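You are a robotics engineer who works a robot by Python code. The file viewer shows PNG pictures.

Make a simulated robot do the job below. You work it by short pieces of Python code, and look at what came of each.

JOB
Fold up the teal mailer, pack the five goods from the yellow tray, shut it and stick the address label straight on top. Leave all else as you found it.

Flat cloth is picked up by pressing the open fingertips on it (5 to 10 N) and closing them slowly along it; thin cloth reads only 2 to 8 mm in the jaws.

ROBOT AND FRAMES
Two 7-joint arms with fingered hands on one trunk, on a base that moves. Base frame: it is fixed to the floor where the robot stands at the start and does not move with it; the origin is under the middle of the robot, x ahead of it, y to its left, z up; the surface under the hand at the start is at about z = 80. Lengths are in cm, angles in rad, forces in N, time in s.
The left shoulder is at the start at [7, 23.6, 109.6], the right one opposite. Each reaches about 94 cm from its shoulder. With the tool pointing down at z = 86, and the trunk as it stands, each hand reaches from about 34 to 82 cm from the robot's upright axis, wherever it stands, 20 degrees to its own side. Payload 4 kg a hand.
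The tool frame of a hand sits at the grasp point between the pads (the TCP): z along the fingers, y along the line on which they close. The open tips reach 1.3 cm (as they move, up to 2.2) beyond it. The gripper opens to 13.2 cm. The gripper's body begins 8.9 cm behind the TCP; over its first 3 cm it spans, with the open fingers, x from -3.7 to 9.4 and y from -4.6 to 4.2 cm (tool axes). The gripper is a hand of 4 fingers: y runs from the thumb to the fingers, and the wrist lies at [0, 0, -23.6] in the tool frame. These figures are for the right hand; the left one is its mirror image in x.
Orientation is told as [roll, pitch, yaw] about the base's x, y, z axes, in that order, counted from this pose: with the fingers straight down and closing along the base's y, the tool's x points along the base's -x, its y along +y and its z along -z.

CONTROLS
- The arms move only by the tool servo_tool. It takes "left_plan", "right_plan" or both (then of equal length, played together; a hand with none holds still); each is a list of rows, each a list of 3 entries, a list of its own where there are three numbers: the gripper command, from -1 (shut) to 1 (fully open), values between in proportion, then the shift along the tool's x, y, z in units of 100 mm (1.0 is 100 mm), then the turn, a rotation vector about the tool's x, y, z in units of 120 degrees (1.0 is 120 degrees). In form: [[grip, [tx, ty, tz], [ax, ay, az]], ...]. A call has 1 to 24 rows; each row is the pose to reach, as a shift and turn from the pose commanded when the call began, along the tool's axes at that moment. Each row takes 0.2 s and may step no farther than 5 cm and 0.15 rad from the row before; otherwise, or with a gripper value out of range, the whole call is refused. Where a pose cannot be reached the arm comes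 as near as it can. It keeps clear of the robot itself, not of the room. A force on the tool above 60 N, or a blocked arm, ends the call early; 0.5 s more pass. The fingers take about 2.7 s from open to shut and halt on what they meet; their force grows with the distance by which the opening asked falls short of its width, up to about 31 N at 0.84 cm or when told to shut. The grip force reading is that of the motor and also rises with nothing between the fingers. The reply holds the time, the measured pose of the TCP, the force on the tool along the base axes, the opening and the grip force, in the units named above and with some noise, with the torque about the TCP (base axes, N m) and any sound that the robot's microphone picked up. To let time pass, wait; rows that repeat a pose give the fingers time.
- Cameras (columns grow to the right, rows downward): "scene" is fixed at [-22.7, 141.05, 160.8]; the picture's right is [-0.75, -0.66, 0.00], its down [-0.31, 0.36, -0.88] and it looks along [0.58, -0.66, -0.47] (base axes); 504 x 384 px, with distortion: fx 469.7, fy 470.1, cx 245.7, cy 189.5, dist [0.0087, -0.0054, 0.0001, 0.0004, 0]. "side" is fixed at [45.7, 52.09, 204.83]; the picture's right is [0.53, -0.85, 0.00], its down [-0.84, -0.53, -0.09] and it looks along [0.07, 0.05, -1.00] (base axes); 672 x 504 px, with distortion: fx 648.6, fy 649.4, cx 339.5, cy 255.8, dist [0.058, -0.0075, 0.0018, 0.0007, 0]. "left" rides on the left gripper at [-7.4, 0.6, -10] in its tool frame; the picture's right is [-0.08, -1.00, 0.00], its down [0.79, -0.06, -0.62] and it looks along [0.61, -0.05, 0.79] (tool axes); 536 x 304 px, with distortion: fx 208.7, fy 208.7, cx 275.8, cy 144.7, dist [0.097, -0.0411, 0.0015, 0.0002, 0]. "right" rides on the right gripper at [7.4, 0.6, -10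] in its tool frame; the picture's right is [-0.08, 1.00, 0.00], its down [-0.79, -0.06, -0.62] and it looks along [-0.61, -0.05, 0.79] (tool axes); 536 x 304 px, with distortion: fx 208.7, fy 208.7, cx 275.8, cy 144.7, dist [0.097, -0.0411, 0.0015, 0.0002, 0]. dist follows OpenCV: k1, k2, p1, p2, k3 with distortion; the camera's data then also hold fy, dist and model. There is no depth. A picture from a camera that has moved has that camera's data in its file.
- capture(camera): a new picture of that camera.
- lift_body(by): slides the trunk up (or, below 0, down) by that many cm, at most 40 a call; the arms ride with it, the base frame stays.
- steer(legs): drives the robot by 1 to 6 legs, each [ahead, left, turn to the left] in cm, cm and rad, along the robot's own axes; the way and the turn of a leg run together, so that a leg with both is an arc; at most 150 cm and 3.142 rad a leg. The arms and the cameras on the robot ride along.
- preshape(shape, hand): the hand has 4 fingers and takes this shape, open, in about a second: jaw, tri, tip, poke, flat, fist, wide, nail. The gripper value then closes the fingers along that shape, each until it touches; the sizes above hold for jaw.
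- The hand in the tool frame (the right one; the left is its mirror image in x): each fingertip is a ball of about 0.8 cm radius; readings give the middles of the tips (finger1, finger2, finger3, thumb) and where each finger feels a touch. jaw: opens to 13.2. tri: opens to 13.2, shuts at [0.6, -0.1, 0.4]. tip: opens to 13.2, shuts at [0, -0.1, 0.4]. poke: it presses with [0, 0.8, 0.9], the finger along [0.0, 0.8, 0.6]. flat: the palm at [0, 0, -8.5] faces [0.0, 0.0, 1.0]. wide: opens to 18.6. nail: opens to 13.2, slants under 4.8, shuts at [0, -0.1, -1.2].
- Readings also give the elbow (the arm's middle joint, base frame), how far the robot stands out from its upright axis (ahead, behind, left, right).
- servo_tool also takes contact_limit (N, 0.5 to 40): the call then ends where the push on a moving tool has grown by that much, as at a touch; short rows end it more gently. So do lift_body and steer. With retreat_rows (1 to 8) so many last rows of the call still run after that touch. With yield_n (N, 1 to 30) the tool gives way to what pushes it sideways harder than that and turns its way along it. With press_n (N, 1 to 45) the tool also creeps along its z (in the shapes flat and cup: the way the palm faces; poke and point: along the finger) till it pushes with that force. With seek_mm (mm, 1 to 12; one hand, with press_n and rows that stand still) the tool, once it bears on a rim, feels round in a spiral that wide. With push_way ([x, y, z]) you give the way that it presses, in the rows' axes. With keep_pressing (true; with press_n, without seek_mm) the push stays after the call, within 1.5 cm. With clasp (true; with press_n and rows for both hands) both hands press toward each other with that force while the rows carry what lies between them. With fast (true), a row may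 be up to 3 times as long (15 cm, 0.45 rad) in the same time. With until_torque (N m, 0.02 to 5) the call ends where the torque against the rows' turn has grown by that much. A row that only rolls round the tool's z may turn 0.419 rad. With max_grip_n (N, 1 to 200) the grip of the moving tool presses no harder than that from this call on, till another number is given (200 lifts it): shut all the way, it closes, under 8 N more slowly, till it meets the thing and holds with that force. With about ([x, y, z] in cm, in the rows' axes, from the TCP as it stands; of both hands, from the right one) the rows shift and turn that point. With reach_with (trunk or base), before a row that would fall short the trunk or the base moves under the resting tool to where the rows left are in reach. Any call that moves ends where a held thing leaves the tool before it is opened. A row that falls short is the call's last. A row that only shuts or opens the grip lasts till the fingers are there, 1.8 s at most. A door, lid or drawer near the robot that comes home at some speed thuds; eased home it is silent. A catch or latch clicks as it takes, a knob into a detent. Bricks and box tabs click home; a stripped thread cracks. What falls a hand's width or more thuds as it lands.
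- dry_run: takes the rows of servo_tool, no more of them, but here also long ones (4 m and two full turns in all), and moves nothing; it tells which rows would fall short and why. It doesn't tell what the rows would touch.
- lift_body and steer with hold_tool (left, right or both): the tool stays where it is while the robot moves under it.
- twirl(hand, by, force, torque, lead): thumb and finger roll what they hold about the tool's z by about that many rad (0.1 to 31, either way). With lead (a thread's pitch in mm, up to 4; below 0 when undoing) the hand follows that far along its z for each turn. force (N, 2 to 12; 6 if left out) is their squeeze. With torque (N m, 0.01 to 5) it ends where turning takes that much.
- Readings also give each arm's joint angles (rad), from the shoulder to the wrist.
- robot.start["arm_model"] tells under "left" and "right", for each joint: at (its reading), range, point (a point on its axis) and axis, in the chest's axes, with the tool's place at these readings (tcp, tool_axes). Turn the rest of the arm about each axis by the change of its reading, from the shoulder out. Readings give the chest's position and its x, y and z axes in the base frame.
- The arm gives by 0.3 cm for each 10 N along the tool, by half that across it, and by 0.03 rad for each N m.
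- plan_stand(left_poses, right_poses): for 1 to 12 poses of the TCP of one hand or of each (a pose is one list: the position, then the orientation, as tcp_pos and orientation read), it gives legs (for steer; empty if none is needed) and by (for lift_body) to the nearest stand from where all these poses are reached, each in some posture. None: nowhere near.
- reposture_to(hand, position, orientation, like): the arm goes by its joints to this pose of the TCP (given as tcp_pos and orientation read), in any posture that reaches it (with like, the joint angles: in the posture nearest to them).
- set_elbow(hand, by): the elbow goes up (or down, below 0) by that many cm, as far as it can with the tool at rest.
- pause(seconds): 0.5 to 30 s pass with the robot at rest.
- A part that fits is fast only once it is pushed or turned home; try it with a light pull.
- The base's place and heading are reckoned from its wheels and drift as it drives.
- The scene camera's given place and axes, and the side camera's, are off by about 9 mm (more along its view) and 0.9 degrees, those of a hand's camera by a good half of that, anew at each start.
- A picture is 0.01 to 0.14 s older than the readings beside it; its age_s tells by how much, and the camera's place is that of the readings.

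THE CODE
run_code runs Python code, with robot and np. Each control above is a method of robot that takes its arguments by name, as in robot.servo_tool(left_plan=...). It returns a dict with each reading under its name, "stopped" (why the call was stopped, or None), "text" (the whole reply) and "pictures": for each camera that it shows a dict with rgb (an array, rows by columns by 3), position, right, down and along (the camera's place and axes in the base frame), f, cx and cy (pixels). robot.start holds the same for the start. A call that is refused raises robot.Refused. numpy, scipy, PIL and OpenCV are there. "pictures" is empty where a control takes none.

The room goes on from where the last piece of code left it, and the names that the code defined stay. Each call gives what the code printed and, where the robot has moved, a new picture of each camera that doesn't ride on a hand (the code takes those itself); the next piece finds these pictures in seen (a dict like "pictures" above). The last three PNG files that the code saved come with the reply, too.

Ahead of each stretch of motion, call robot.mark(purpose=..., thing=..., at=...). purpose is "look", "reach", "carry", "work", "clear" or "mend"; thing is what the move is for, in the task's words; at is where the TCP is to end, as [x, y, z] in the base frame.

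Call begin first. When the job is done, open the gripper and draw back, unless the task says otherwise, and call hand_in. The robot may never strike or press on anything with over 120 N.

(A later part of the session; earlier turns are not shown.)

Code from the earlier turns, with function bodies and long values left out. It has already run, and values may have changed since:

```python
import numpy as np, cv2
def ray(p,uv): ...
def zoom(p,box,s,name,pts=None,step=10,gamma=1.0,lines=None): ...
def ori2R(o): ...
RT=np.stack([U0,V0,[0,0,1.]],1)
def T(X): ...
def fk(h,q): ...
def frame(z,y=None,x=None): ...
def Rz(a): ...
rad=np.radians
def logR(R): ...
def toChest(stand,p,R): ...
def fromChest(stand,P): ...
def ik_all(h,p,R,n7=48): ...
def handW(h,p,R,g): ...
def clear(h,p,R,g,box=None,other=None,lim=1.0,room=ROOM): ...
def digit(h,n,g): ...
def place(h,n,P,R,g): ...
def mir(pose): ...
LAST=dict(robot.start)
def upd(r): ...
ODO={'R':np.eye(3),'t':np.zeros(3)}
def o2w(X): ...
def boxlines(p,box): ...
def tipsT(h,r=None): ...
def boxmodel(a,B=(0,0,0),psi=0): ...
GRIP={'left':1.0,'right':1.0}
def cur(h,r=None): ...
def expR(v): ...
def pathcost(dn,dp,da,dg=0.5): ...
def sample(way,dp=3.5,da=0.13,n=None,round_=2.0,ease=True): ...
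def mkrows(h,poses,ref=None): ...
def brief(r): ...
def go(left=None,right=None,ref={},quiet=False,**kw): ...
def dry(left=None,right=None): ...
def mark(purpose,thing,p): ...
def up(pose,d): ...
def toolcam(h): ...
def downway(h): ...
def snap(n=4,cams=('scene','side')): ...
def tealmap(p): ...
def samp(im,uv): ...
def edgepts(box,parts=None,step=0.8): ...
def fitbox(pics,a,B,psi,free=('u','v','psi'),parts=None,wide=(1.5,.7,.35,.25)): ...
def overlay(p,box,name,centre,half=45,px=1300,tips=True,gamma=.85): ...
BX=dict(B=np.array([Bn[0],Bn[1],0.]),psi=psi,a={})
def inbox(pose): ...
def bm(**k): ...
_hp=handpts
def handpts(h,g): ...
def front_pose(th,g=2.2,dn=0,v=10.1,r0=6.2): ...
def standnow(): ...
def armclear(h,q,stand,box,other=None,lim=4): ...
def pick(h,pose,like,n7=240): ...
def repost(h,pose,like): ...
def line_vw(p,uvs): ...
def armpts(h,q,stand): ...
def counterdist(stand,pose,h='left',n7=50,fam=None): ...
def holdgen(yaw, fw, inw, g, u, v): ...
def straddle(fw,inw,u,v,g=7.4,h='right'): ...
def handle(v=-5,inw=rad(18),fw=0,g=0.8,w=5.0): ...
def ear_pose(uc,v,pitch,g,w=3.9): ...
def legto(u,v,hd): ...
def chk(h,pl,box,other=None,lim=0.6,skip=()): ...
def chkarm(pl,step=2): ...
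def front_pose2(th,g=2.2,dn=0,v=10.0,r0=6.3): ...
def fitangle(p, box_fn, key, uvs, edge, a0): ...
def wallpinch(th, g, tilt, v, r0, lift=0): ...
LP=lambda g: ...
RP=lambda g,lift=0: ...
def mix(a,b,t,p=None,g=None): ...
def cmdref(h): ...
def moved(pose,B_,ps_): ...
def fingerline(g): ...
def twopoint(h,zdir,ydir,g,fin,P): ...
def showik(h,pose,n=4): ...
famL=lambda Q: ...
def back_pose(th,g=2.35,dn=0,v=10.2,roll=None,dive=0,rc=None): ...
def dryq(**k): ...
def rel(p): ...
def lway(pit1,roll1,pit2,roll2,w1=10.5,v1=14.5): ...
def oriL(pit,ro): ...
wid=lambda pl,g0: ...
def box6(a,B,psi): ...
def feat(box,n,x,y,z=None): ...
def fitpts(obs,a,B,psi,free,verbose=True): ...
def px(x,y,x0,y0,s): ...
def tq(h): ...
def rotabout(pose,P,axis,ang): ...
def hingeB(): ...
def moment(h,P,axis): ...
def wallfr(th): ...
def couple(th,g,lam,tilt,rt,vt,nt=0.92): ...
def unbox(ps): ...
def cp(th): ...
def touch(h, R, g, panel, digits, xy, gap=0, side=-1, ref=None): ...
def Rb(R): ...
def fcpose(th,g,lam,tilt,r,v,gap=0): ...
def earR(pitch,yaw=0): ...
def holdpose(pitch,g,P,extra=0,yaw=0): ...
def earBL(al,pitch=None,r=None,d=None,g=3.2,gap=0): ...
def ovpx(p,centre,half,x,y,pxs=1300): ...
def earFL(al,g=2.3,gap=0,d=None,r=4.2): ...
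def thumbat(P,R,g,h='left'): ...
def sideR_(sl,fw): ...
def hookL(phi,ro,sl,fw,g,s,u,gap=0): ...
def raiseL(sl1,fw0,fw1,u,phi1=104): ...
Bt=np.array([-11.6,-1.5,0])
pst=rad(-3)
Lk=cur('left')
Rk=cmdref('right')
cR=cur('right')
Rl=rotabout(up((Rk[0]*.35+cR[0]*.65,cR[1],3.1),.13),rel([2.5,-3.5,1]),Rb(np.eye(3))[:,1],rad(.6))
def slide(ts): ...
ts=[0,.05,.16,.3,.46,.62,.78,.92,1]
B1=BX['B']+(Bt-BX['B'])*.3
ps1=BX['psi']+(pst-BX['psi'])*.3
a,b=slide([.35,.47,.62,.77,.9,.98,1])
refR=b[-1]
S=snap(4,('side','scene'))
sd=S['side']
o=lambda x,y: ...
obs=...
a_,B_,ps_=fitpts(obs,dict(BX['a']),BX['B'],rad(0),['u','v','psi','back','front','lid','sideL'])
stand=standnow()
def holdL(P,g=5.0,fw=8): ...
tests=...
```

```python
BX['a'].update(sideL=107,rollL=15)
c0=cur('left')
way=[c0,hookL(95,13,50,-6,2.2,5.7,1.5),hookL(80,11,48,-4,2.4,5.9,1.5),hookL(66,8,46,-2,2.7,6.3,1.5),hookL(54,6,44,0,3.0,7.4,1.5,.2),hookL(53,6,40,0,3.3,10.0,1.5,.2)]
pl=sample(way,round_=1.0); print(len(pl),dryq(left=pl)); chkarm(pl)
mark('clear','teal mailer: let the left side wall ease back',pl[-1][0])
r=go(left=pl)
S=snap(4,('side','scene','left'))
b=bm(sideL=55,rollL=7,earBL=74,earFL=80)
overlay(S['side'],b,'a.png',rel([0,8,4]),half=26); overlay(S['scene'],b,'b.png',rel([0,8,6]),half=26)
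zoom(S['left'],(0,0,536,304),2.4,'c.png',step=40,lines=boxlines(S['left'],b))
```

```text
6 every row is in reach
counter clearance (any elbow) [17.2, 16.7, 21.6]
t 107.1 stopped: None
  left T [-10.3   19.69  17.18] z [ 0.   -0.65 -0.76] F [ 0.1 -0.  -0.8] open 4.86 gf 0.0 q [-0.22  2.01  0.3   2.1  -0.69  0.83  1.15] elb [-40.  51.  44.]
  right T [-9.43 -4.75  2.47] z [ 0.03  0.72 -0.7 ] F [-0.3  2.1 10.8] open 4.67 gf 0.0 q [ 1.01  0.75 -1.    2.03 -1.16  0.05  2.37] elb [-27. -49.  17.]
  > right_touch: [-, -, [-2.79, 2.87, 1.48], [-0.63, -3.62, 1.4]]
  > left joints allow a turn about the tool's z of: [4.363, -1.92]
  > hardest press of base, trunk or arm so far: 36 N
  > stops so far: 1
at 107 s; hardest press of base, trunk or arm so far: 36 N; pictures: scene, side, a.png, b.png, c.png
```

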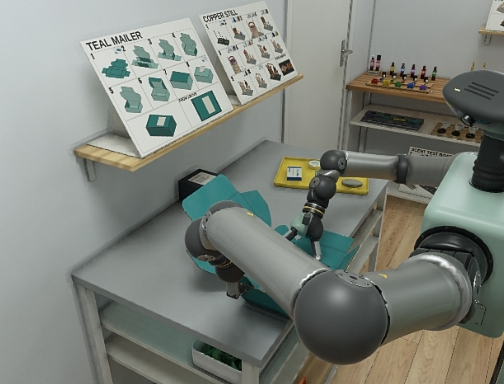

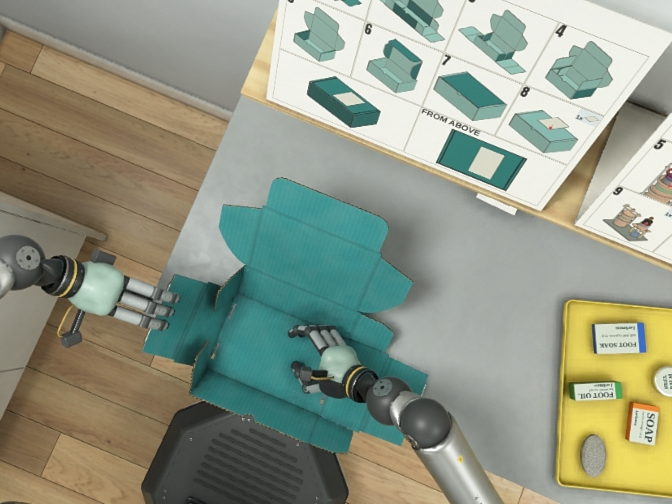

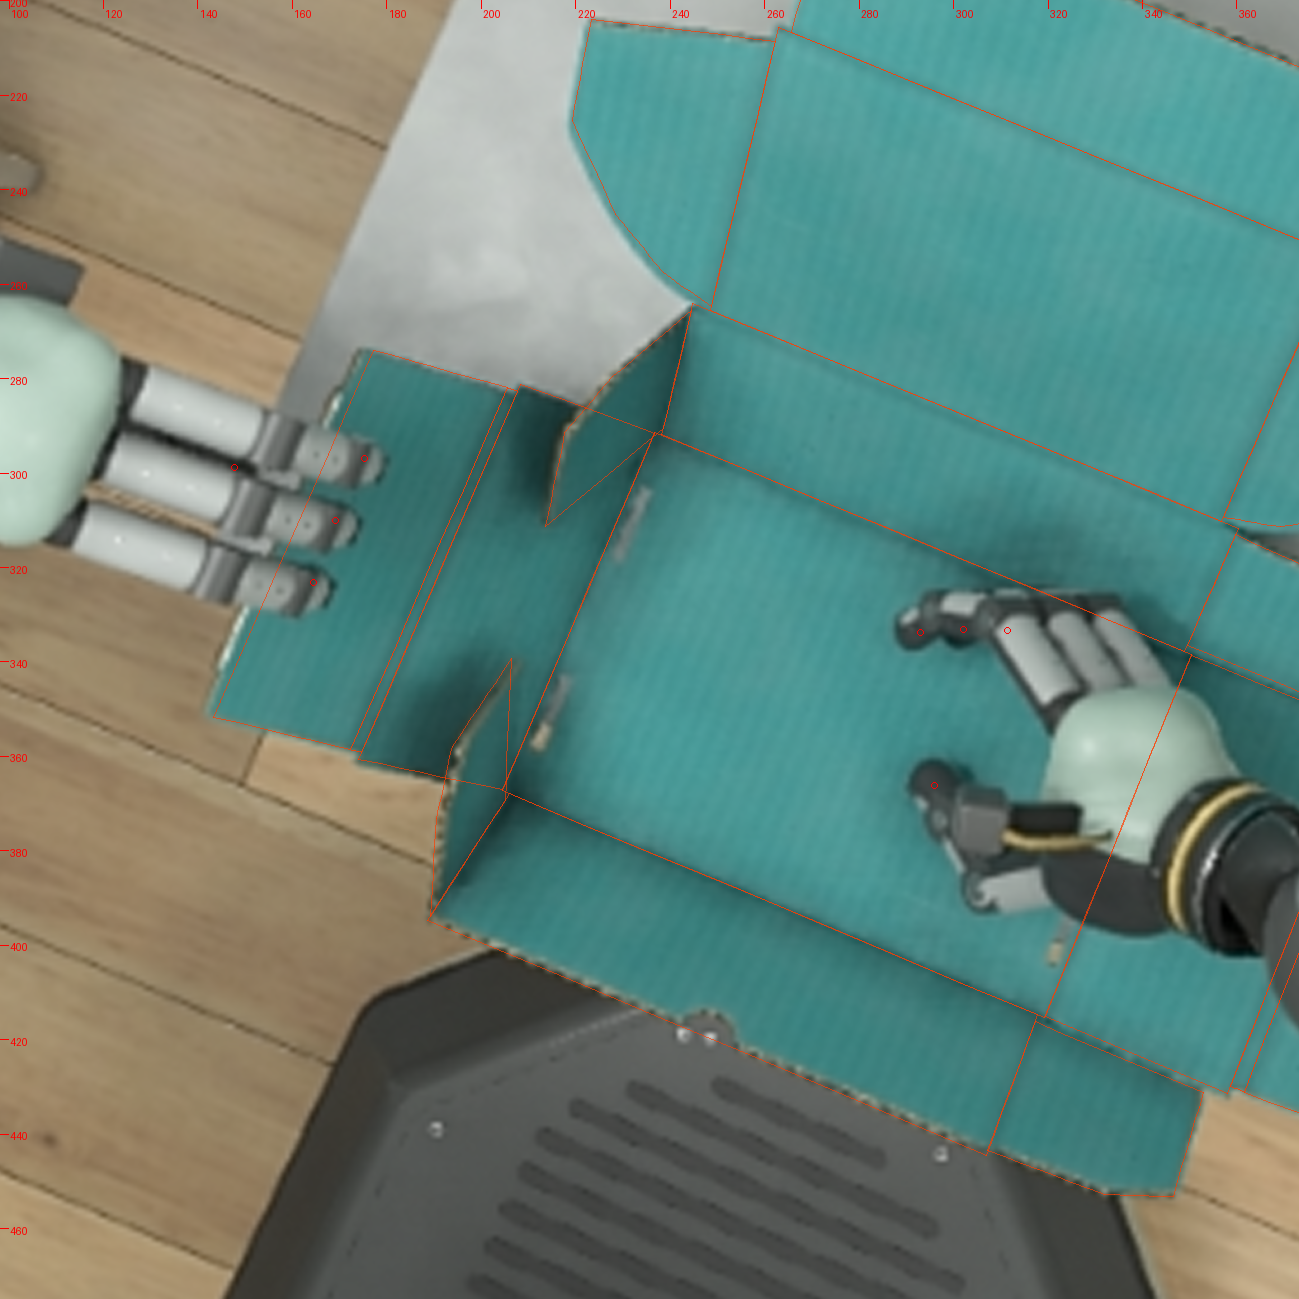

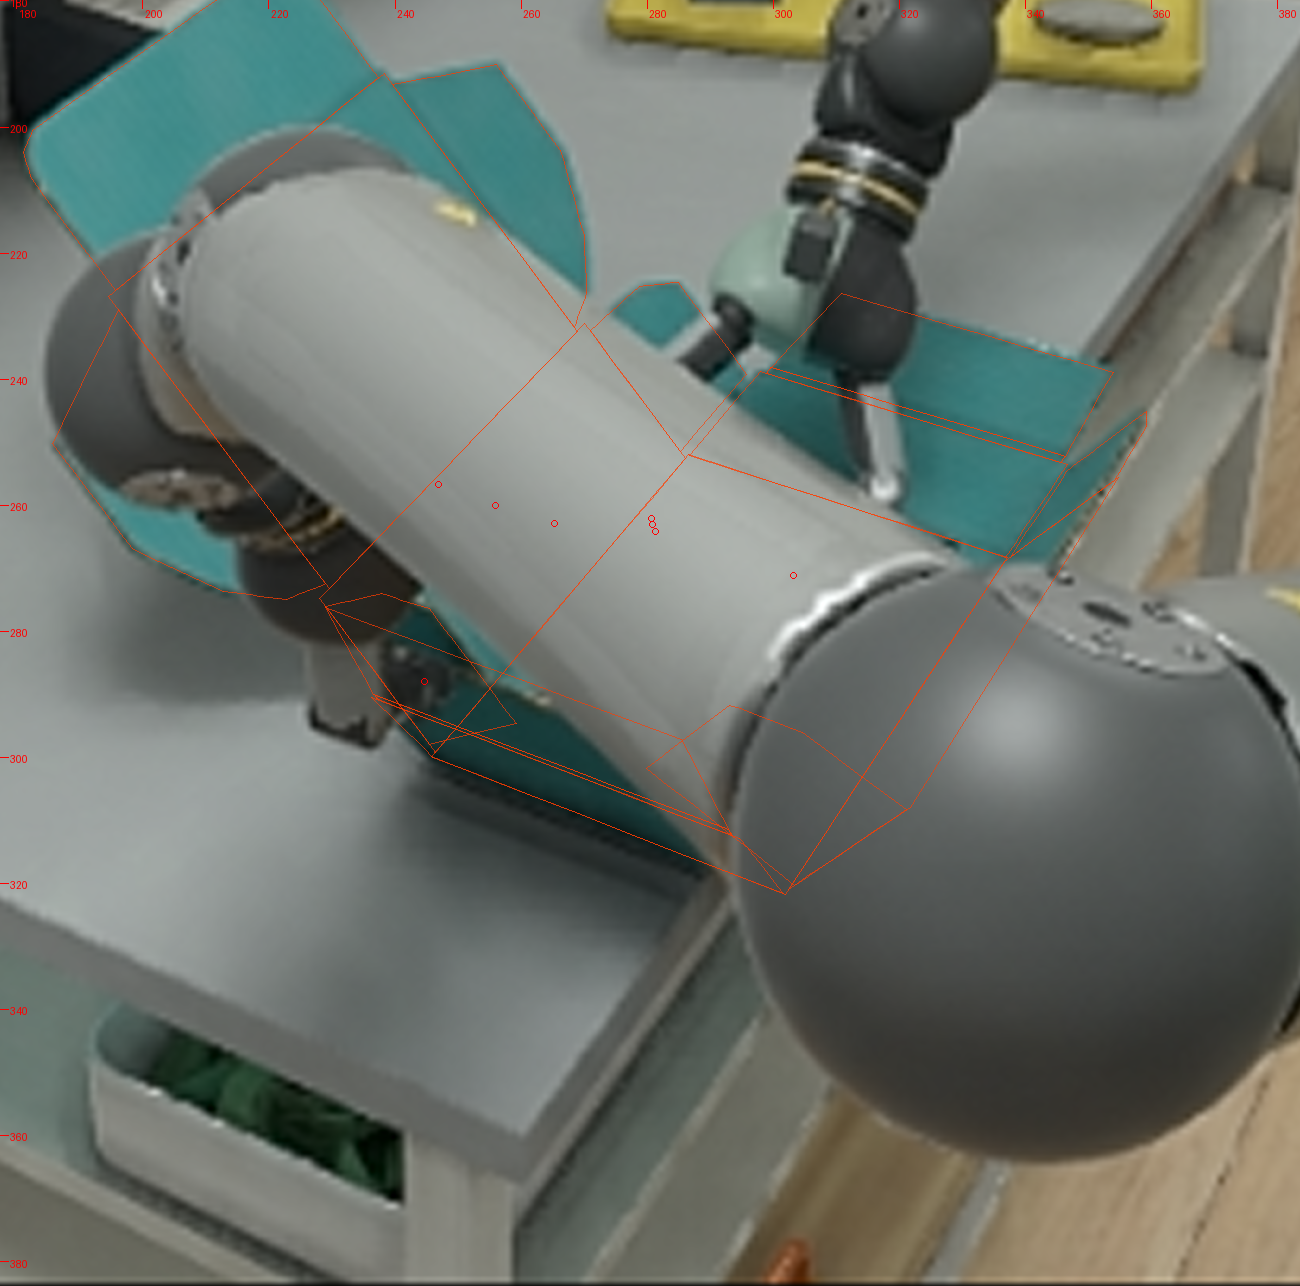

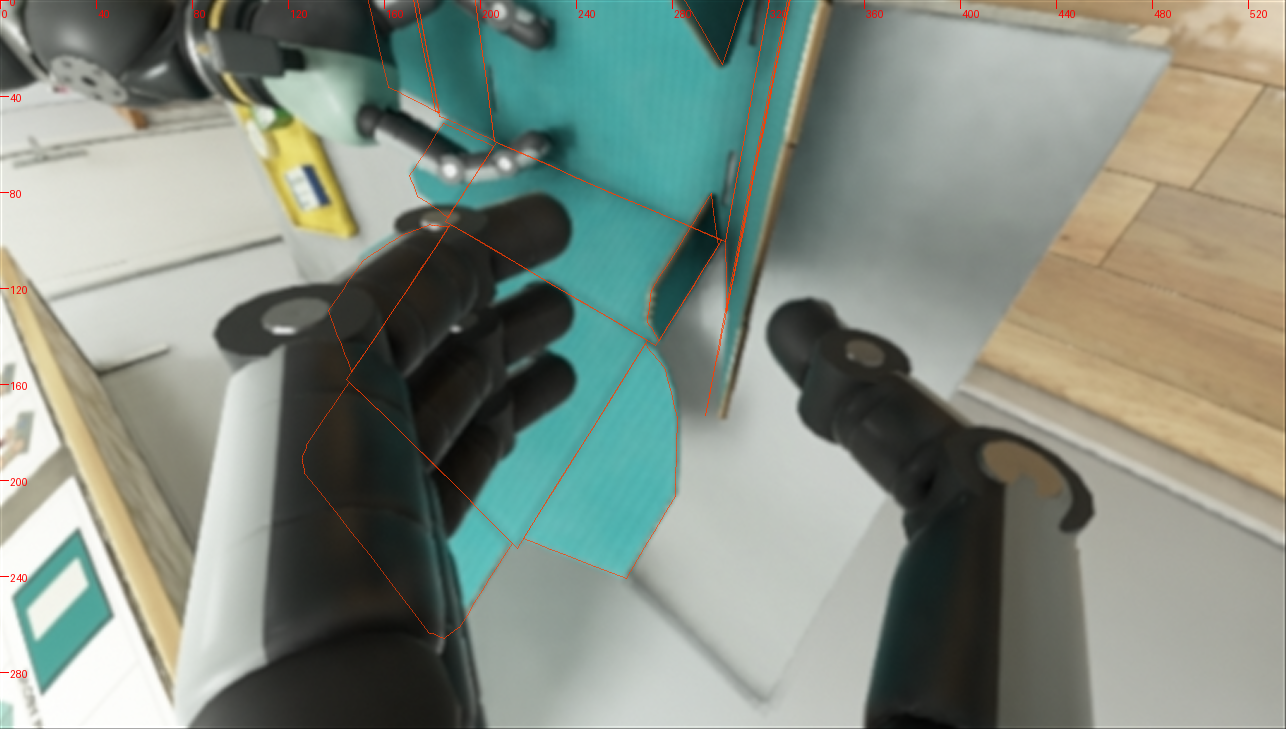

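```python
BX['a'].update(sideL=54,rollL=6,earBL=74,earFL=80,front=54,back=47,lid=0)
c0=cur('left')
for fw in (2,8):
    HL=holdL((1.6,3.0),g=4.8,fw=fw)
    wayL=[c0,mix(c0,HL,.15,p=c0[0]+[0,-3,1.8]),mix(c0,HL,.75,p=HL[0]+[0,2.5,13.5]),up(HL,[0,0,3]),up(HL,.45)]
    plL=sample(wayL,dp=3.8); print(fw,len(plL)); print(robot.dry_run(left_plan=mkrows('left',plL))['text'][:700])
    print([ (th,clear('left',*HL,{k:v for k,v in bm(back=th,front=92).items() if k!='floor'},lim=1,room={})[:3]) for th in (92,)])
chk('left',plL[:-1],bm(),lim=1)
Q=ik_all('left',*toChest(stand,*c0[:2]),240); E=np.array([fromChest(stand,fk('left',q)[2][3]) for q in Q]); i=np.argsort(E[:,2])
for j in i[::3]: print(Q[j].round(2),E[j].round(0))
```

```text
2 9
left hand would fall short: row 6, 7, 8, 9 (row 6: joint 1, 2 at its end (1 is at the shoulder); short by 1.2 cm and 0.017 rad; another posture of the arm reaches the last pose; with reach_with the robot looks for a place from which the rows are in reach)
left fingertips at the last pose, as now bent (base frame): [[34.7, 57.0, 81.5], [36.8, 57.9, 81.5], [39.0, 58.8, 81.6], [34.3, 64.0, 81.7]]
[(92, [(-0.2, 'pod', 'lid'), (-0.0, 'wrist', 'tuck'), (0.3, 'fo', 'back')])]
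8 9
left hand would fall short: row 7, 8, 9 (row 7: joint 1, 2 at its end (1 is at the shoulder); short by 3.7 cm and 0.07 rad; another posture of the arm reaches the last pose; with reach_with the robot looks for a place from which the rows are in reach)
left fingertips at the last pose, as now bent (base frame): [[34.7, 57.0, 81.4], [36.8, 57.9, 81.7], [38.9, 58.8, 82.1], [34.2, 64.0, 81.7]]
[(92, [(0.7, 'fo', 'back'), (0.7, 'foT', 'back'), (1.0, 'pod', 'lid')])]
left 8 rows; near: []
[ 1.41  1.3  -0.96  2.01 -1.44  0.64  0.94] [-34.  53.  30.]
[ 2.09  1.35 -1.77  2.04 -1.21  0.72  0.99] [-37.  53.  35.]
[-0.58  1.85  0.81  2.06 -1.02  0.77  1.04] [-38.  53.  38.]
[ 2.71  1.25 -2.53  2.07 -0.92  0.8   1.07] [-39.  52.  40.]
[-0.24  2.02  0.3   2.08 -0.68  0.84  1.14] [-40.  51.  45.]
[-0.17  2.15  0.12  2.1  -0.45  0.86  1.22] [-40.  49.  48.]
[-0.15  2.28 -0.02  2.1  -0.23  0.88  1.29] [-40.  46.  52.]
[-0.16  2.4  -0.13  2.1  -0.01  0.89  1.37] [-40.  44.  54.]
[-0.19  2.52 -0.22  2.1   0.21  0.88  1.44] [-39.  41.  57.]
[2.61 0.05 2.43 2.03 1.28 0.7  1.77] [-28.  23.  59.]
at 107 s; hardest press of base, trunk or arm so far: 36 N; pictures: scene, side
```

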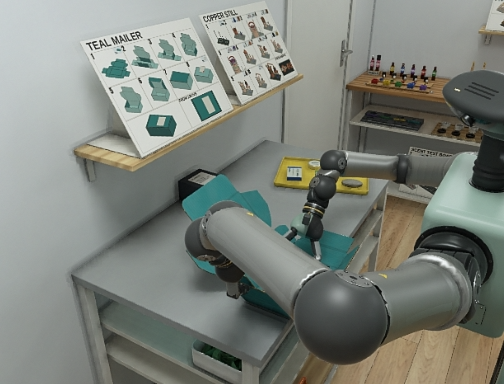

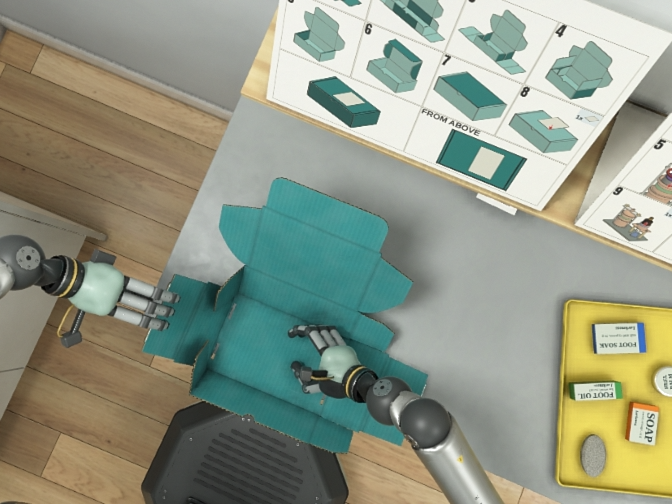

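```python
HL=holdL((1.2,3.0),g=4.8,fw=9)
def simrepost(h,pose,like,box,other=None):
    Q=ik_all(h,*toChest(stand,*pose[:2]),200); q1=Q[np.abs(Q-like).sum(1).argmin()]; q0=np.array(LAST[h+'_joint angles']); print('to',q1.round(2))
    for t in np.linspace(0,1,9):
        q=q0+(q1-q0)*t; X,r_,p_,R_=armpts(h,q,stand)
        print(round(t,2),p_.round(1),R_[:,2].round(2),'elb',X[-2].round(0),clear(h,p_,R_,cur(h)[2],box,other,lim=4)[:2],armclear(h,q,stand,box,lim=8)[:1])
    return q1
mid=mix(c0,HL,.45,p=[-10.3,12.5,19.5],g=c0[2])
q1=simrepost('left',mid,np.array([1.9,1.1,-1.7,2.1,-1.2,.5,1.2]),bm(),handW('right',*cur('right')))
```

```text
to [ 2.04  1.03 -1.5   2.16 -1.39  0.51  1.43]
0.0 [-10.6  19.4  17.6] [ 0.01 -0.65 -0.76] elb [-40.  51.  44.] [(1.6, 'thT', 'innerL'), (2.2, 'th', 'innerL')] []
0.12 [-10.3  23.   18.4] [ 0.12 -0.67 -0.73] elb [-44.  53.  41.] [] []
0.25 [-10.2  24.1  18.3] [ 0.18 -0.71 -0.68] elb [-45.  54.  37.] [] []
0.38 [-10.1  22.9  18. ] [ 0.19 -0.75 -0.64] elb [-45.  55.  33.] [] []
0.5 [-10.   20.1  17.9] [ 0.16 -0.77 -0.62] elb [-42.  55.  30.] [(1.6, 'thT', 'innerL'), (2.1, 'th', 'innerL')] []
0.62 [-10.1  16.5  18.1] [ 0.1  -0.76 -0.65] elb [-38.  54.  29.] [(0.9, 'th', 'innerL'), (1.2, 'thT', 'innerL')] []
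0.75 [-10.4  13.5  18.4] [ 0.05 -0.7  -0.72] elb [-34.  52.  30.] [(2.4, 'th', 'innerL'), (3.7, 'thT', 'innerL')] []
0.88 [-10.6  11.9  18.8] [ 0.04 -0.57 -0.82] elb [-30.  50.  34.] [(4.0, 'th', 'innerL')] []
1.0 [-10.3  12.5  19.6] [ 0.09 -0.39 -0.92] elb [-28.  48.  39.] [] []
at 107 s; hardest press of base, trunk or arm so far: 36 N; pictures: none, as the robot has not moved
```

```python
mid=mix(c0,HL,.45,p=[-10.3,13.0,22.0],g=c0[2])
mark('reach','teal mailer: hold the floor panel down',HL[0])
r=repost('left',mid,[2.0,1.05,-1.55,2.15,-1.3,.5,1.4])
def capR(pitch,yaw=0,roll=0): return Rb(Rz(rad(yaw))@frame([0,np.cos(rad(pitch)),-np.sin(rad(pitch))],y=[1,0,0])@Rz(rad(roll)))
Rc0=capR(22,-8); C0=(rel([-11.7,-20.6,3.3])-Rc0@np.array([0,-10.3,-1.3]),Rc0,7.4)
c0=cur('left'); R0=(refR[0],refR[1],3.1)
wayL=[c0,mix(c0,HL,.7,p=HL[0]+[0,3.5,13]),up(HL,[0,0,3]),up(HL,.45)]
wayR=[R0,up(R0,[0,-1,2.2]),mix(R0,C0,.7,p=rel([0,-14,5.5]),g=5.5),C0]
n=9; plL=sample(wayL,n=n); plR=sample(wayR,n=n); print(dryq(left=plL,right=plR))
chk('left',plL[:-1],bm(),lambda i:handW('right',*plR[max(i-1,0)]),lim=1); chk('right',plR[1:],bm(),lim=1)
```

```text
t 112.8 stopped: None
  left T [-10.28  12.91  21.93] z [ 0.09 -0.39 -0.92] F [-0.1 -0.5  0. ] open 4.94 gf 0.0 q [ 2.24  1.02 -1.67  2.14 -1.33  0.6   1.44] elb [-30.  48.  42.]
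  right T [-9.46 -4.71  2.51] z [ 0.04  0.72 -0.69] F [ 0.2  1.4 10.3] open 4.54 gf 0.0 q [ 1.    0.76 -1.    2.04 -1.15  0.05  2.37] elb [-27. -49.  17.]
  > right_touch: [-, -, [-2.74, 3.12, 1.55], [-0.61, -3.56, 1.4]]
  > hardest press of base, trunk or arm so far: 36 N
  > stops so far: 1
every row is in reach
left 8 rows; near: []
right 8 rows; near: [(-0.5, 7, 'foT', 'innerR'), (-0.3, 7, 'fo', 'innerR'), (-0.3, 7, 'foT', 'table'), (-0.1, 7, 'fo', 'table'), (0.1, 7, 'thT', 'earFR'), (0.4, 6, 'foT', 'spineR'), (0.5, 6, 'th', 'earFR'), (0.9, 6, 'foT', 'sideR')]
at 113 s; hardest press of base, trunk or arm so far: 36 N; pictures: scene, side
```

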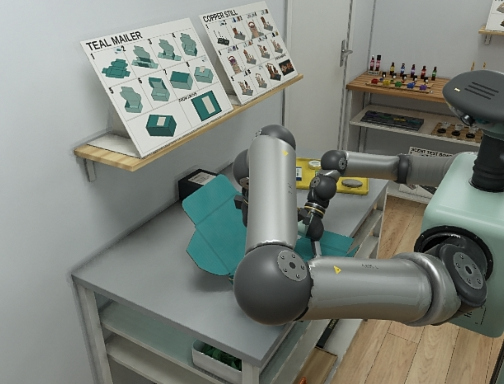

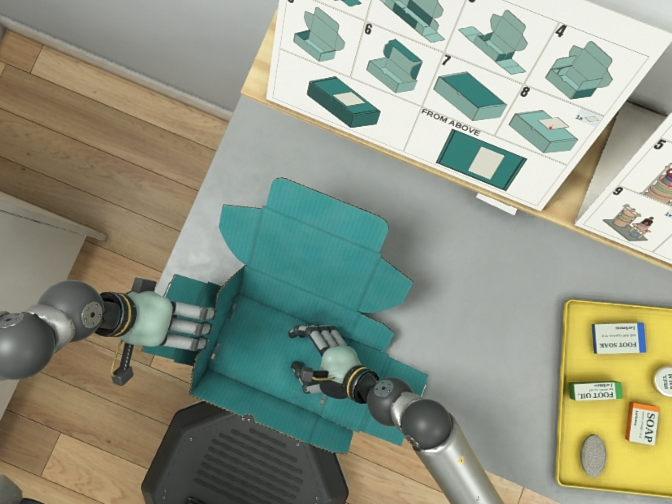

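```python
Cp=up(C0,[0,-2.0,1.4])
wayR=[R0,up(R0,[0,-1,2.4]),mix(R0,Cp,.7,p=rel([0.5,-15,6]),g=5.5),Cp]
n=9; plR=sample(wayR,n=n); print(dryq(left=plL,right=plR))
chk('left',plL[:-1],bm(),lambda i:handW('right',*plR[max(i-1,0)]),lim=1); chk('right',plR[1:],bm(),lim=1)
if not [z for ps in plR[1:] for z in clear('right',*ps,bm(),lim=.3)]:
    mark('reach','teal mailer: left hand to the floor panel, right hand to the walls\' ends',HL[0])
    r=go(left=plL,right=plR,ref={'right':R0},quiet=True)
    mark('work','teal mailer: hold the floor panel down',HL[0])
    c=cur('left'); r=go(left=[c,c],press_n=18,push_way=downway('left'),keep_pressing=True); print(tq('left'),tipsT('left').round(2))
    mark('reach','teal mailer: front and back walls',Cp[0])
    r=upd(robot.preshape(shape='wide',hand='right')); brief(r); print(LAST['right_fingertips'])
    S=snap(6,('side','right'))
    overlay(S['side'],bm(),'a.png',rel([0,-16,4]),half=24)
    zoom(S['right'],(0,0,536,304),2.4,'b.png',step=40,lines=boxlines(S['right'],bm()))
```

```text
every row is in reach
left 8 rows; near: []
right 8 rows; near: [(0.9, 7, 'foT', 'innerR')]
t 116.6 stopped: None
  left T [-9.4   2.37  1.85] z [ 0.15 -0.   -0.99] F [ 0.1  0.2 18. ] open 7.87 gf 0.2 q [ 2.01  0.38 -1.97  2.1  -1.19  0.08  1.97] elb [-17.  29.  43.]
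  right T [-13.2  -24.11   3.83] z [ 0.12  0.92 -0.38] F [0.8 0.3 0.5] open 13.19 gf 0.1 q [ 0.46  1.42 -0.74  2.04 -0.61  0.69  2.4 ] elb [-45. -61.  24.]
  > left_mean force: [0.28, 0.39, 11.66]
  > left_touch: [[-2.78, 4.91, 1.42], -, -, [-0.61, -5.62, 1.29]]
  > right_mean force: [-0.07, 0.02, -0.11]
  > left joints allow a turn about the tool's z of: [5.061, -1.047]
  > hardest press of base, trunk or arm so far: 36 N
  > stops so far: 1
[0.086 0.259 0.   ] [[-10.41  -2.72   1.15]
 [ -8.21  -2.27   1.43]
 [ -5.91  -1.8    1.75]
 [-10.56   7.24   1.35]]
t 117.5 stopped: None
  left T [-9.41  2.37  1.87] z [ 0.15  0.   -0.99] F [ 0.7  0.3 19.2] open 7.94 gf 0.1 q [ 2.01  0.37 -1.97  2.1  -1.19  0.09  1.97] elb [-17.  29.  43.]
  right T [-13.2  -24.1    3.87] z [ 0.12  0.92 -0.38] F [-0.5 -0.2 -0.3] open 18.5 gf 0.0 q [ 0.46  1.42 -0.74  2.04 -0.61  0.69  2.4 ] elb [-45. -61.  24.]
  > left_touch: [[-2.81, 4.91, 1.36], -, -, [-0.57, -5.47, 1.28]]
  > hardest press of base, trunk or arm so far: 36 N
  > stops so far: 1
[[2.25, 10.16, -1.23], [-0.04, 10.16, -1.17], [-2.26, 10.18, -1.15], [-0.03, -10.09, -1.48]]
at 118 s; hardest press of base, trunk or arm so far: 36 N; pictures: scene, side, a.png, b.png
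```

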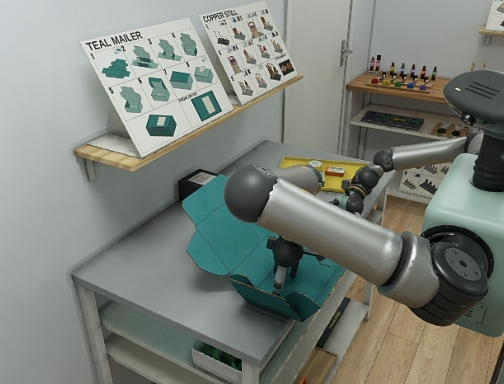

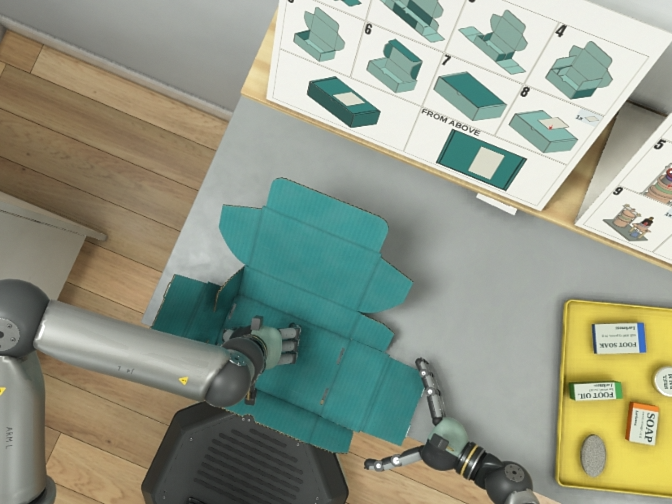

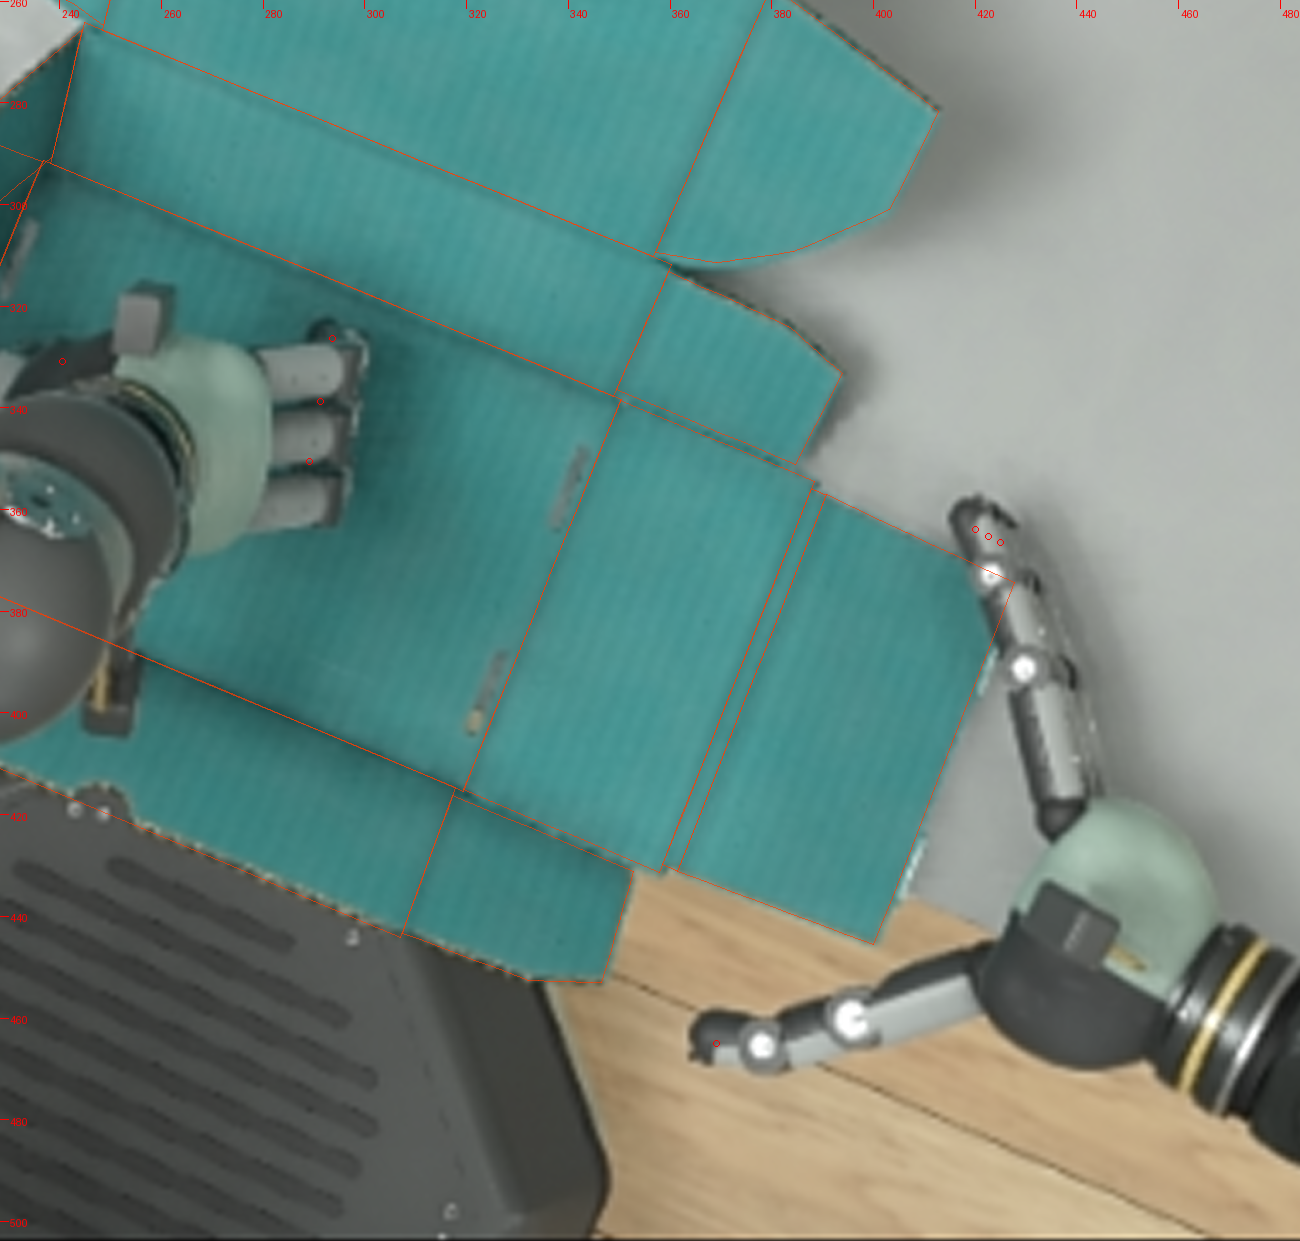

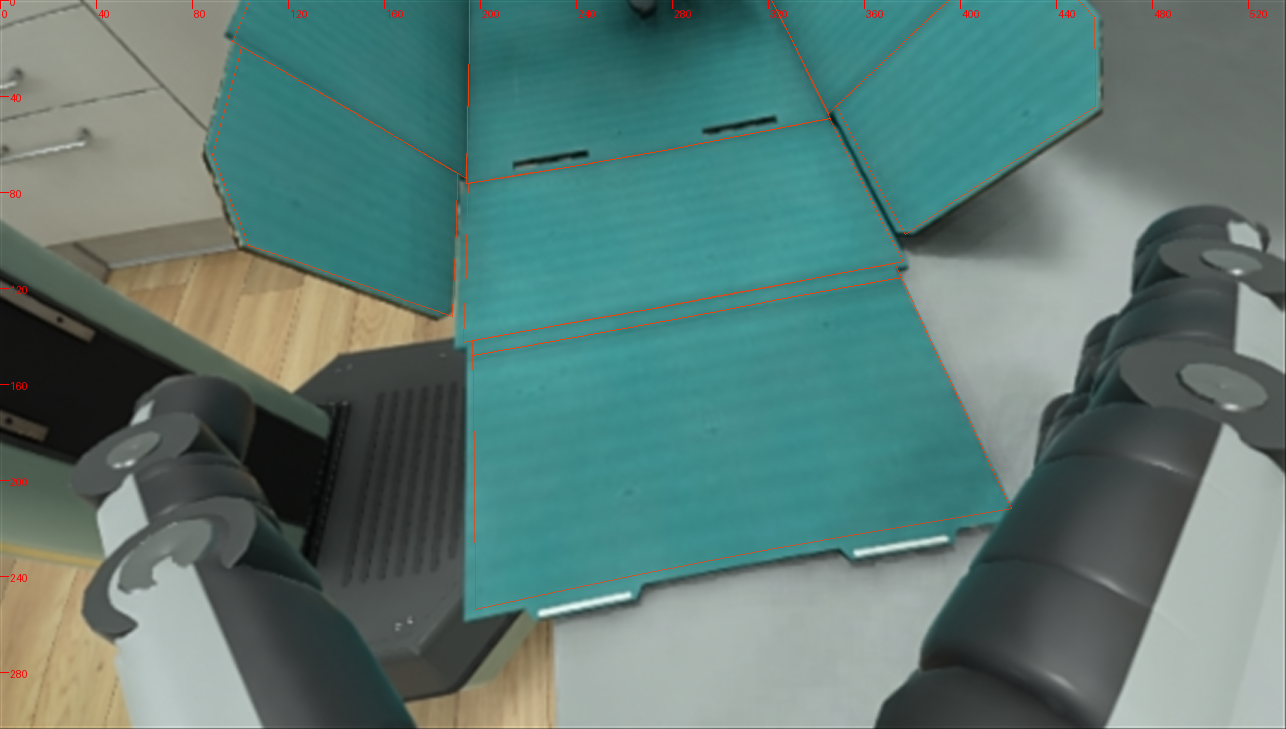

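```python
sd=S['side']; rc=S['right']; o=lambda x,y:ovpx(sd,rel([0,-16,4]),24,x,y)
def toolpt(p,uv,h,x):
    c=cur(h); d=(ray(p,uv)[0])@RT; o_=T(p['position']); dl=c[1].T@d; ol=c[1].T@(o_-c[0]); return ol+dl*(x-ol[0])/dl[0]
for n,uv,x in (('f tip',(968,520),2.3),('f dist',(990,574),3.2),('f mid',(1023,667),3.3),('f base',(1058,822),2.3),('t tip',(716,1033),0),('t dist',(761,1046),.95),('t mid',(851,1020),1.05),('t base',(985,965),0)):
    print(n,toolpt(sd,o(*uv),'right',x).round(2))
k=2.4
obs=[(rc,('floor',-4.06,-11.2),(551/k,159/k)),(rc,('floor',4.06,-11.2),(740/k,125/k)),(rc,('innerR',-7.07,-27.88),(465/k,620/k)),(rc,('sideR',-7.7,-19.62),(455/k,347/k)),(rc,('sideR',7.7,-19.62),(907/k,267/k)),
(rc,('earBR',13.68,-18.7),(1101/k,109/k)),(rc,('earBR',8.15,-18.7),(905/k,236/k)),(rc,('earFR',-13.68,-18.7),(241/k,243/k)),(rc,('earFR',-14.9,-16.2),(208/k,152/k)),(rc,('earFR',-8.15,-18.7),(445/k,317/k))]
_=fitpts(obs,dict(BX['a']),BX['B'],BX['psi'],['u','v','psi','front','back'])
_=fitpts(obs,dict(BX['a']),BX['B'],BX['psi'],['u','v','w','psi','front','back'])
zoom(rc,(170,170,440,290),5,'a.png',step=10)
```

```text
f tip [ 2.3  10.32 -0.83]
f dist [ 3.2   9.1  -2.66]
f mid [ 3.3   6.94 -5.25]
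f base [ 2.3   3.02 -8.62]
t tip [ 0.   -9.79 -1.31]
t dist [ 0.95 -9.1  -3.14]
t mid [ 1.05 -6.61 -5.46]
t base [ 0.   -2.64 -8.36]
{'u': -11.72, 'v': -1.03, 'psi': -0.35, 'front': 54.91, 'back': 47.57}
[[0.1, 0.8], [0.0, 1.3], [-0.2, -0.9], [1.2, -0.7], [-1.7, -0.2], [-2.6, 1.0], [-1.2, 1.6], [1.5, 1.0], [0.5, 0.3], [2.0, 1.0]]
{'u': -11.73, 'v': -1.08, 'w': 0.13, 'psi': -0.23, 'front': 54.96, 'back': 46.56}
[[-0.0, 0.1], [0.4, 0.3], [-0.2, 0.1], [0.9, -0.9], [-0.5, -1.0], [-0.1, 0.0], [-0.1, 0.8], [0.1, 0.4], [-1.1, -0.7], [1.6, 0.7]]
at 118 s; hardest press of base, trunk or arm so far: 36 N; pictures: a.png
```

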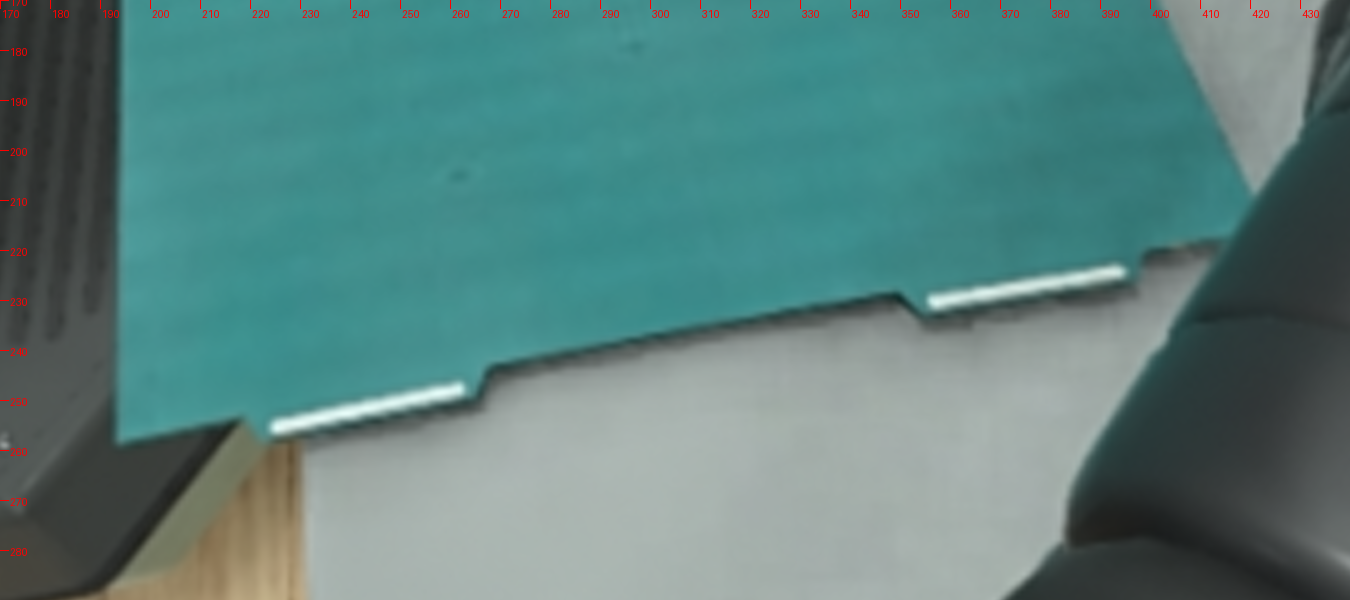

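```python
SHAPE={'left':'jaw','right':'wide'}; GMAX={'jaw':7.4,'wide':10.15}
def g2cmd(g,h=None): return float(np.clip((g-0.8)/(GMAX[SHAPE[h]] -0.8 if h else 6.6)*2-1,-1,1))
def cmd2g(c,h=None): return 0.8+(c+1)/2*(GMAX[SHAPE[h]]-0.8 if h else 6.6)
def cur(h,r=None):
    r=r or LAST; return T(o2w(r[h+'_tcp_pos'])),RT.T@ODO['R']@ori2R(r[h+'_orientation']),cmd2g(GRIP[h],h)
def mkrows(h,poses,ref=None):
    p0,R0_,_=ref or cur(h)
    return [[g2cmd(g,h),((p-p0)@R0_/10).tolist(),(logR(R0_.T@R)/rad(120)).tolist()] for p,R,g in poses]
def go(left=None,right=None,ref={},quiet=False,**kw):
    a={}
    for h,pl in (('left',left),('right',right)):
        if pl is not None: a[h+'_plan']=mkrows(h,pl,ref.get(h))
    r=upd(robot.servo_tool(**a,**kw))
    for h,pl in (('left',left),('right',right)):
        if pl is not None: GRIP[h]=g2cmd(pl[-1][2],h); CMD[h]=pl[-1]
    if not quiet: brief(r)
    return r
CMD={}; GRIP['right']=1.0
WF=np.array([[2.8,-8.9],[6.7,-5.55],[8.9,-2.95],[10.15,-1.2]]); WT=np.array([[2.9,-8.6],[6.85,-5.7],[9.35,-3.4],[10.1,-1.5]])
_hp_jaw=_hp
def _hp(h,g):
    if g<=7.4: return _hp_jaw(h,g)
    s=1 if h=='right' else -1; out=_hp_jaw(h,7.4); t=(g-7.4)/2.75; J=np.array(fingerline(7.4)); rr_=[1.1,1.05,.92,.8]
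    for n,x,sy in (('fc',2.3*s,1),('fm',0,1),('fo',-2.3*s,1),('th',0,-1)):
        fl=(J+[.2,-.1])*(1-t)+WT*t if sy<0 else J*(1-t)+WF*t
        out[n]=np.array([[x,sy*(q:=fl[i]*(1-a)+fl[i+1]*a)[0],q[1],rr_[i]*(1-a)+rr_[i+1]*a] for i in range(3) for a in (0,.33,.66)]); out[n+'T']=np.array([[x,sy*fl[3][0],fl[3][1],.8]])
    return out
BXs={'B':BX['B'].copy(),'psi':BX['psi']}
BX['B']=np.array([-11.73,-1.06,0]); BX['psi']=rad(-.25); BX['a'].update(front=55,back=47)
def cap(P,yaw,roll=0,pitch=12,g=10.15): return place('right','fm',rel(P),capR(pitch,yaw,roll),g)
def tipsrel(h,ps): return {k:unbox((ps[0]+ps[1]@digit(h,k,ps[2]),ps[1],0))[0].round(1).tolist() for k in ('fc','fm','fo','th')}
K=None
def Kmat(p): return np.array([[p['f'],0,p['cx']],[0,p['fy'],p['cy']],[0,0,1.]])
K=Kmat
k1=cap([14.0,-22.0,3.7],8,0,15); k2=cap([15.3,-18.5,3.5],21,0); k3=cap([14.8,-12.6,3.5],23,0); k4=cap([8.85,-12.4,3.5],23,4.5)
for k_ in (k1,k2,k3,k4): print(tipsrel('right',k_))
print(clear('right',*k2,bm(),lim=.8)); print(clear('right',*k3,bm(),lim=.8)); print(clear('right',*k4,bm(back=89,earBR=15),handW('left',*cur('left')),lim=.8))
pl=sample([cur('right'),k1,k2,k3,k4],dp=3,round_=1.2); print(len(pl),dryq(right=pl)); showik('right',k3)
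```

```text
{'fc': [13.9, -21.4, 5.9], 'fm': [14.0, -22.0, 3.7], 'fo': [14.1, -22.6, 1.5], 'th': [-6.0, -25.1, 3.8]}
{'fc': [15.1, -18.1, 5.7], 'fm': [15.3, -18.5, 3.5], 'fo': [15.5, -18.9, 1.3], 'th': [-3.5, -26.0, 3.6]}
{'fc': [14.6, -12.2, 5.7], 'fm': [14.8, -12.6, 3.5], 'fo': [15.0, -13.0, 1.3], 'th': [-3.7, -20.8, 3.6]}
{'fc': [8.8, -11.9, 5.7], 'fm': [8.8, -12.4, 3.5], 'fo': [8.9, -12.9, 1.3], 'th': [-9.7, -20.3, 5.1]}
[(0.2, 'pod', 'table'), (0.5, 'fo', 'table'), (0.5, 'foT', 'table')]
[(-0.2, 'fm', 'earBR'), (-0.1, 'fc', 'dustR'), (0.2, 'pod', 'table'), (0.3, 'fc', 'earBR'), (0.3, 'fcT', 'dustR'), (0.5, 'fo', 'table'), (0.5, 'foT', 'table'), (0.8, 'fcT', 'back')]
[(-0.3, 'fm', 'earBR'), (-0.2, 'fc', 'earBR'), (0.1, 'fcT', 'earBR'), (0.1, 'fo', 'earBR'), (0.2, 'fcT', 'back'), (0.3, 'fmT', 'earBR'), (0.4, 'fc', 'back'), (0.5, 'fmT', 'back'), (0.5, 'foT', 'earBR'), (0.5, 'foT', 'table'), (0.6, 'fo', 'table'), (0.7, 'fo', 'sideR'), (0.7, 'foT', 'sideR')]
9 every row is in reach
right [ -6.8 -16.6   3.3] 31
     [ 1.62  0.66 -2.55  1.32  0.99  1.26 -3.  ] [-22. -48.  29.] [(2.5, 'arm', 'table')]
     [ 1.39  0.8  -1.75  1.36 -0.83  1.28  1.99] [-25. -51.  25.] [(3.3, 'arm', 'table')]
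     [ 1.55  0.82 -2.11  1.44 -0.12  1.32  2.5 ] [-25. -51.  28.] [(3.3, 'arm', 'table')]
     [ 1.63  0.74 -2.41  1.4   0.6   1.3   3.  ] [-23. -50.  29.] [(3.4, 'arm', 'table')]
at 118 s; hardest press of base, trunk or arm so far: 36 N; pictures: scene, side
```

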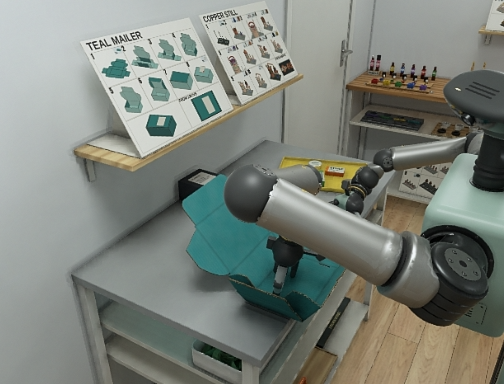

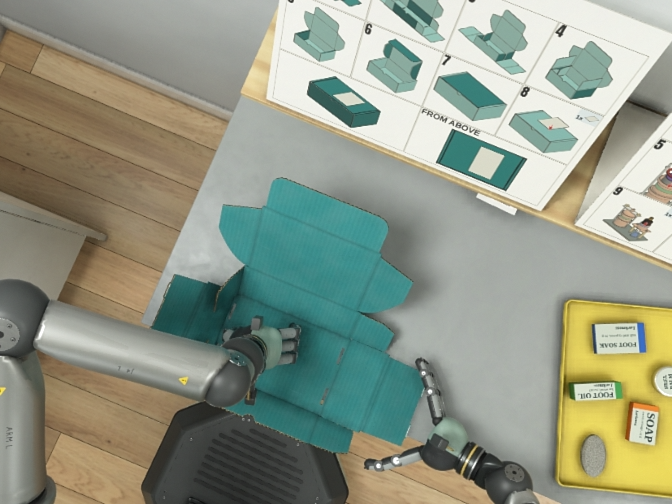

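```python
k1=cap([13.8,-22.2,3.9],8,0,18); k2=cap([15.4,-18.5,3.6],20,0,16); k3=cap([14.9,-12.6,3.5],23,-1,16); k35=cap([11.5,-12.4,3.5],23,-4,16); k4=cap([8.85,-12.4,3.5],21.5,-5.8,16)
print(tipsrel('right',k4)); print(clear('right',*k4,bm(back=89,earBR=15),handW('left',*cur('left')),lim=.8))
pl=sample([cur('right'),k1,k2,k3],dp=3.2,round_=1.2)+[mix(k3,k35,.4),k35,mix(k35,k4,.7),k4]; print(len(pl),dryq(right=pl))
chk('right',pl[:-4],bm(),lim=.5)
mark('work','teal mailer: bring the back wall upright',k4[0])
r=go(right=pl); print(tq('right'),LAST['right_fingertips'])
S=snap(4,('side','right','scene'))
b=bm(back=88,earBR=15,earBL=88)
overlay(S['side'],b,'a.png',rel([0,-8,4]),half=26)
zoom(S['right'],(0,0,536,304),2.4,'b.png',step=40,lines=boxlines(S['right'],b))
```

```text
{'fc': [8.4, -11.9, 5.7], 'fm': [8.8, -12.4, 3.5], 'fo': [9.3, -12.9, 1.3], 'th': [-9.6, -20.6, 1.6]}
[(-0.7, 'fc', 'earBR'), (-0.3, 'fcT', 'earBR'), (-0.3, 'fm', 'earBR'), (-0.3, 'pod', 'innerR'), (-0.2, 'fcT', 'back'), (-0.1, 'pod', 'table'), (0.2, 'fc', 'back'), (0.3, 'fmT', 'earBR'), (0.4, 'fo', 'earBR'), (0.5, 'fmT', 'back'), (0.5, 'foT', 'table'), (0.6, 'fo', 'table'), (0.7, 'palm', 'innerR'), (0.8, 'fo', 'sideR')]
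11 every row is in reach
right 7 rows; near: [(-0.2, 6, 'fc', 'dustR'), (-0.1, 6, 'fm', 'earBR'), (0.3, 6, 'fcT', 'dustR'), (0.4, 6, 'fc', 'earBR'), (0.5, 6, 'foT', 'table')]
t 120.2 stopped: None
  left T [-9.44  2.38  1.87] z [ 0.15 -0.01 -0.99] F [-0.5  1.5 18.2] open 8.02 gf 0.0 q [ 2.01  0.38 -1.96  2.1  -1.19  0.09  1.97] elb [-17.  29.  43.]
  right T [-12.5  -16.22   2.15] z [-0.35  0.9  -0.28] F [ 0.8 -1.7  1.3] open 18.49 gf 0.1 q [ 1.11  0.96 -1.33  1.63 -1.07  0.98  1.84] elb [-30. -54.  20.]
  > left_touch: [[-2.78, 5.07, 1.47], -, -, [-0.62, -5.56, 1.28]]
  > right_touch: [[2.25, 5.4, -5.81], -, -, -]
  > right joints allow a turn about the tool's z of: [1.222, -5.585]
  > hardest press of base, trunk or arm so far: 36 N
  > stops so far: 1
[ 0.018 -0.013 -0.08 ] [[2.35, 10.01, -1.07], [0.04, 9.99, -1.14], [-2.3, 10.21, -1.27], [0.11, -10.2, -1.7]]
at 120 s; hardest press of base, trunk or arm so far: 36 N; pictures: scene, side, a.png, b.png
```

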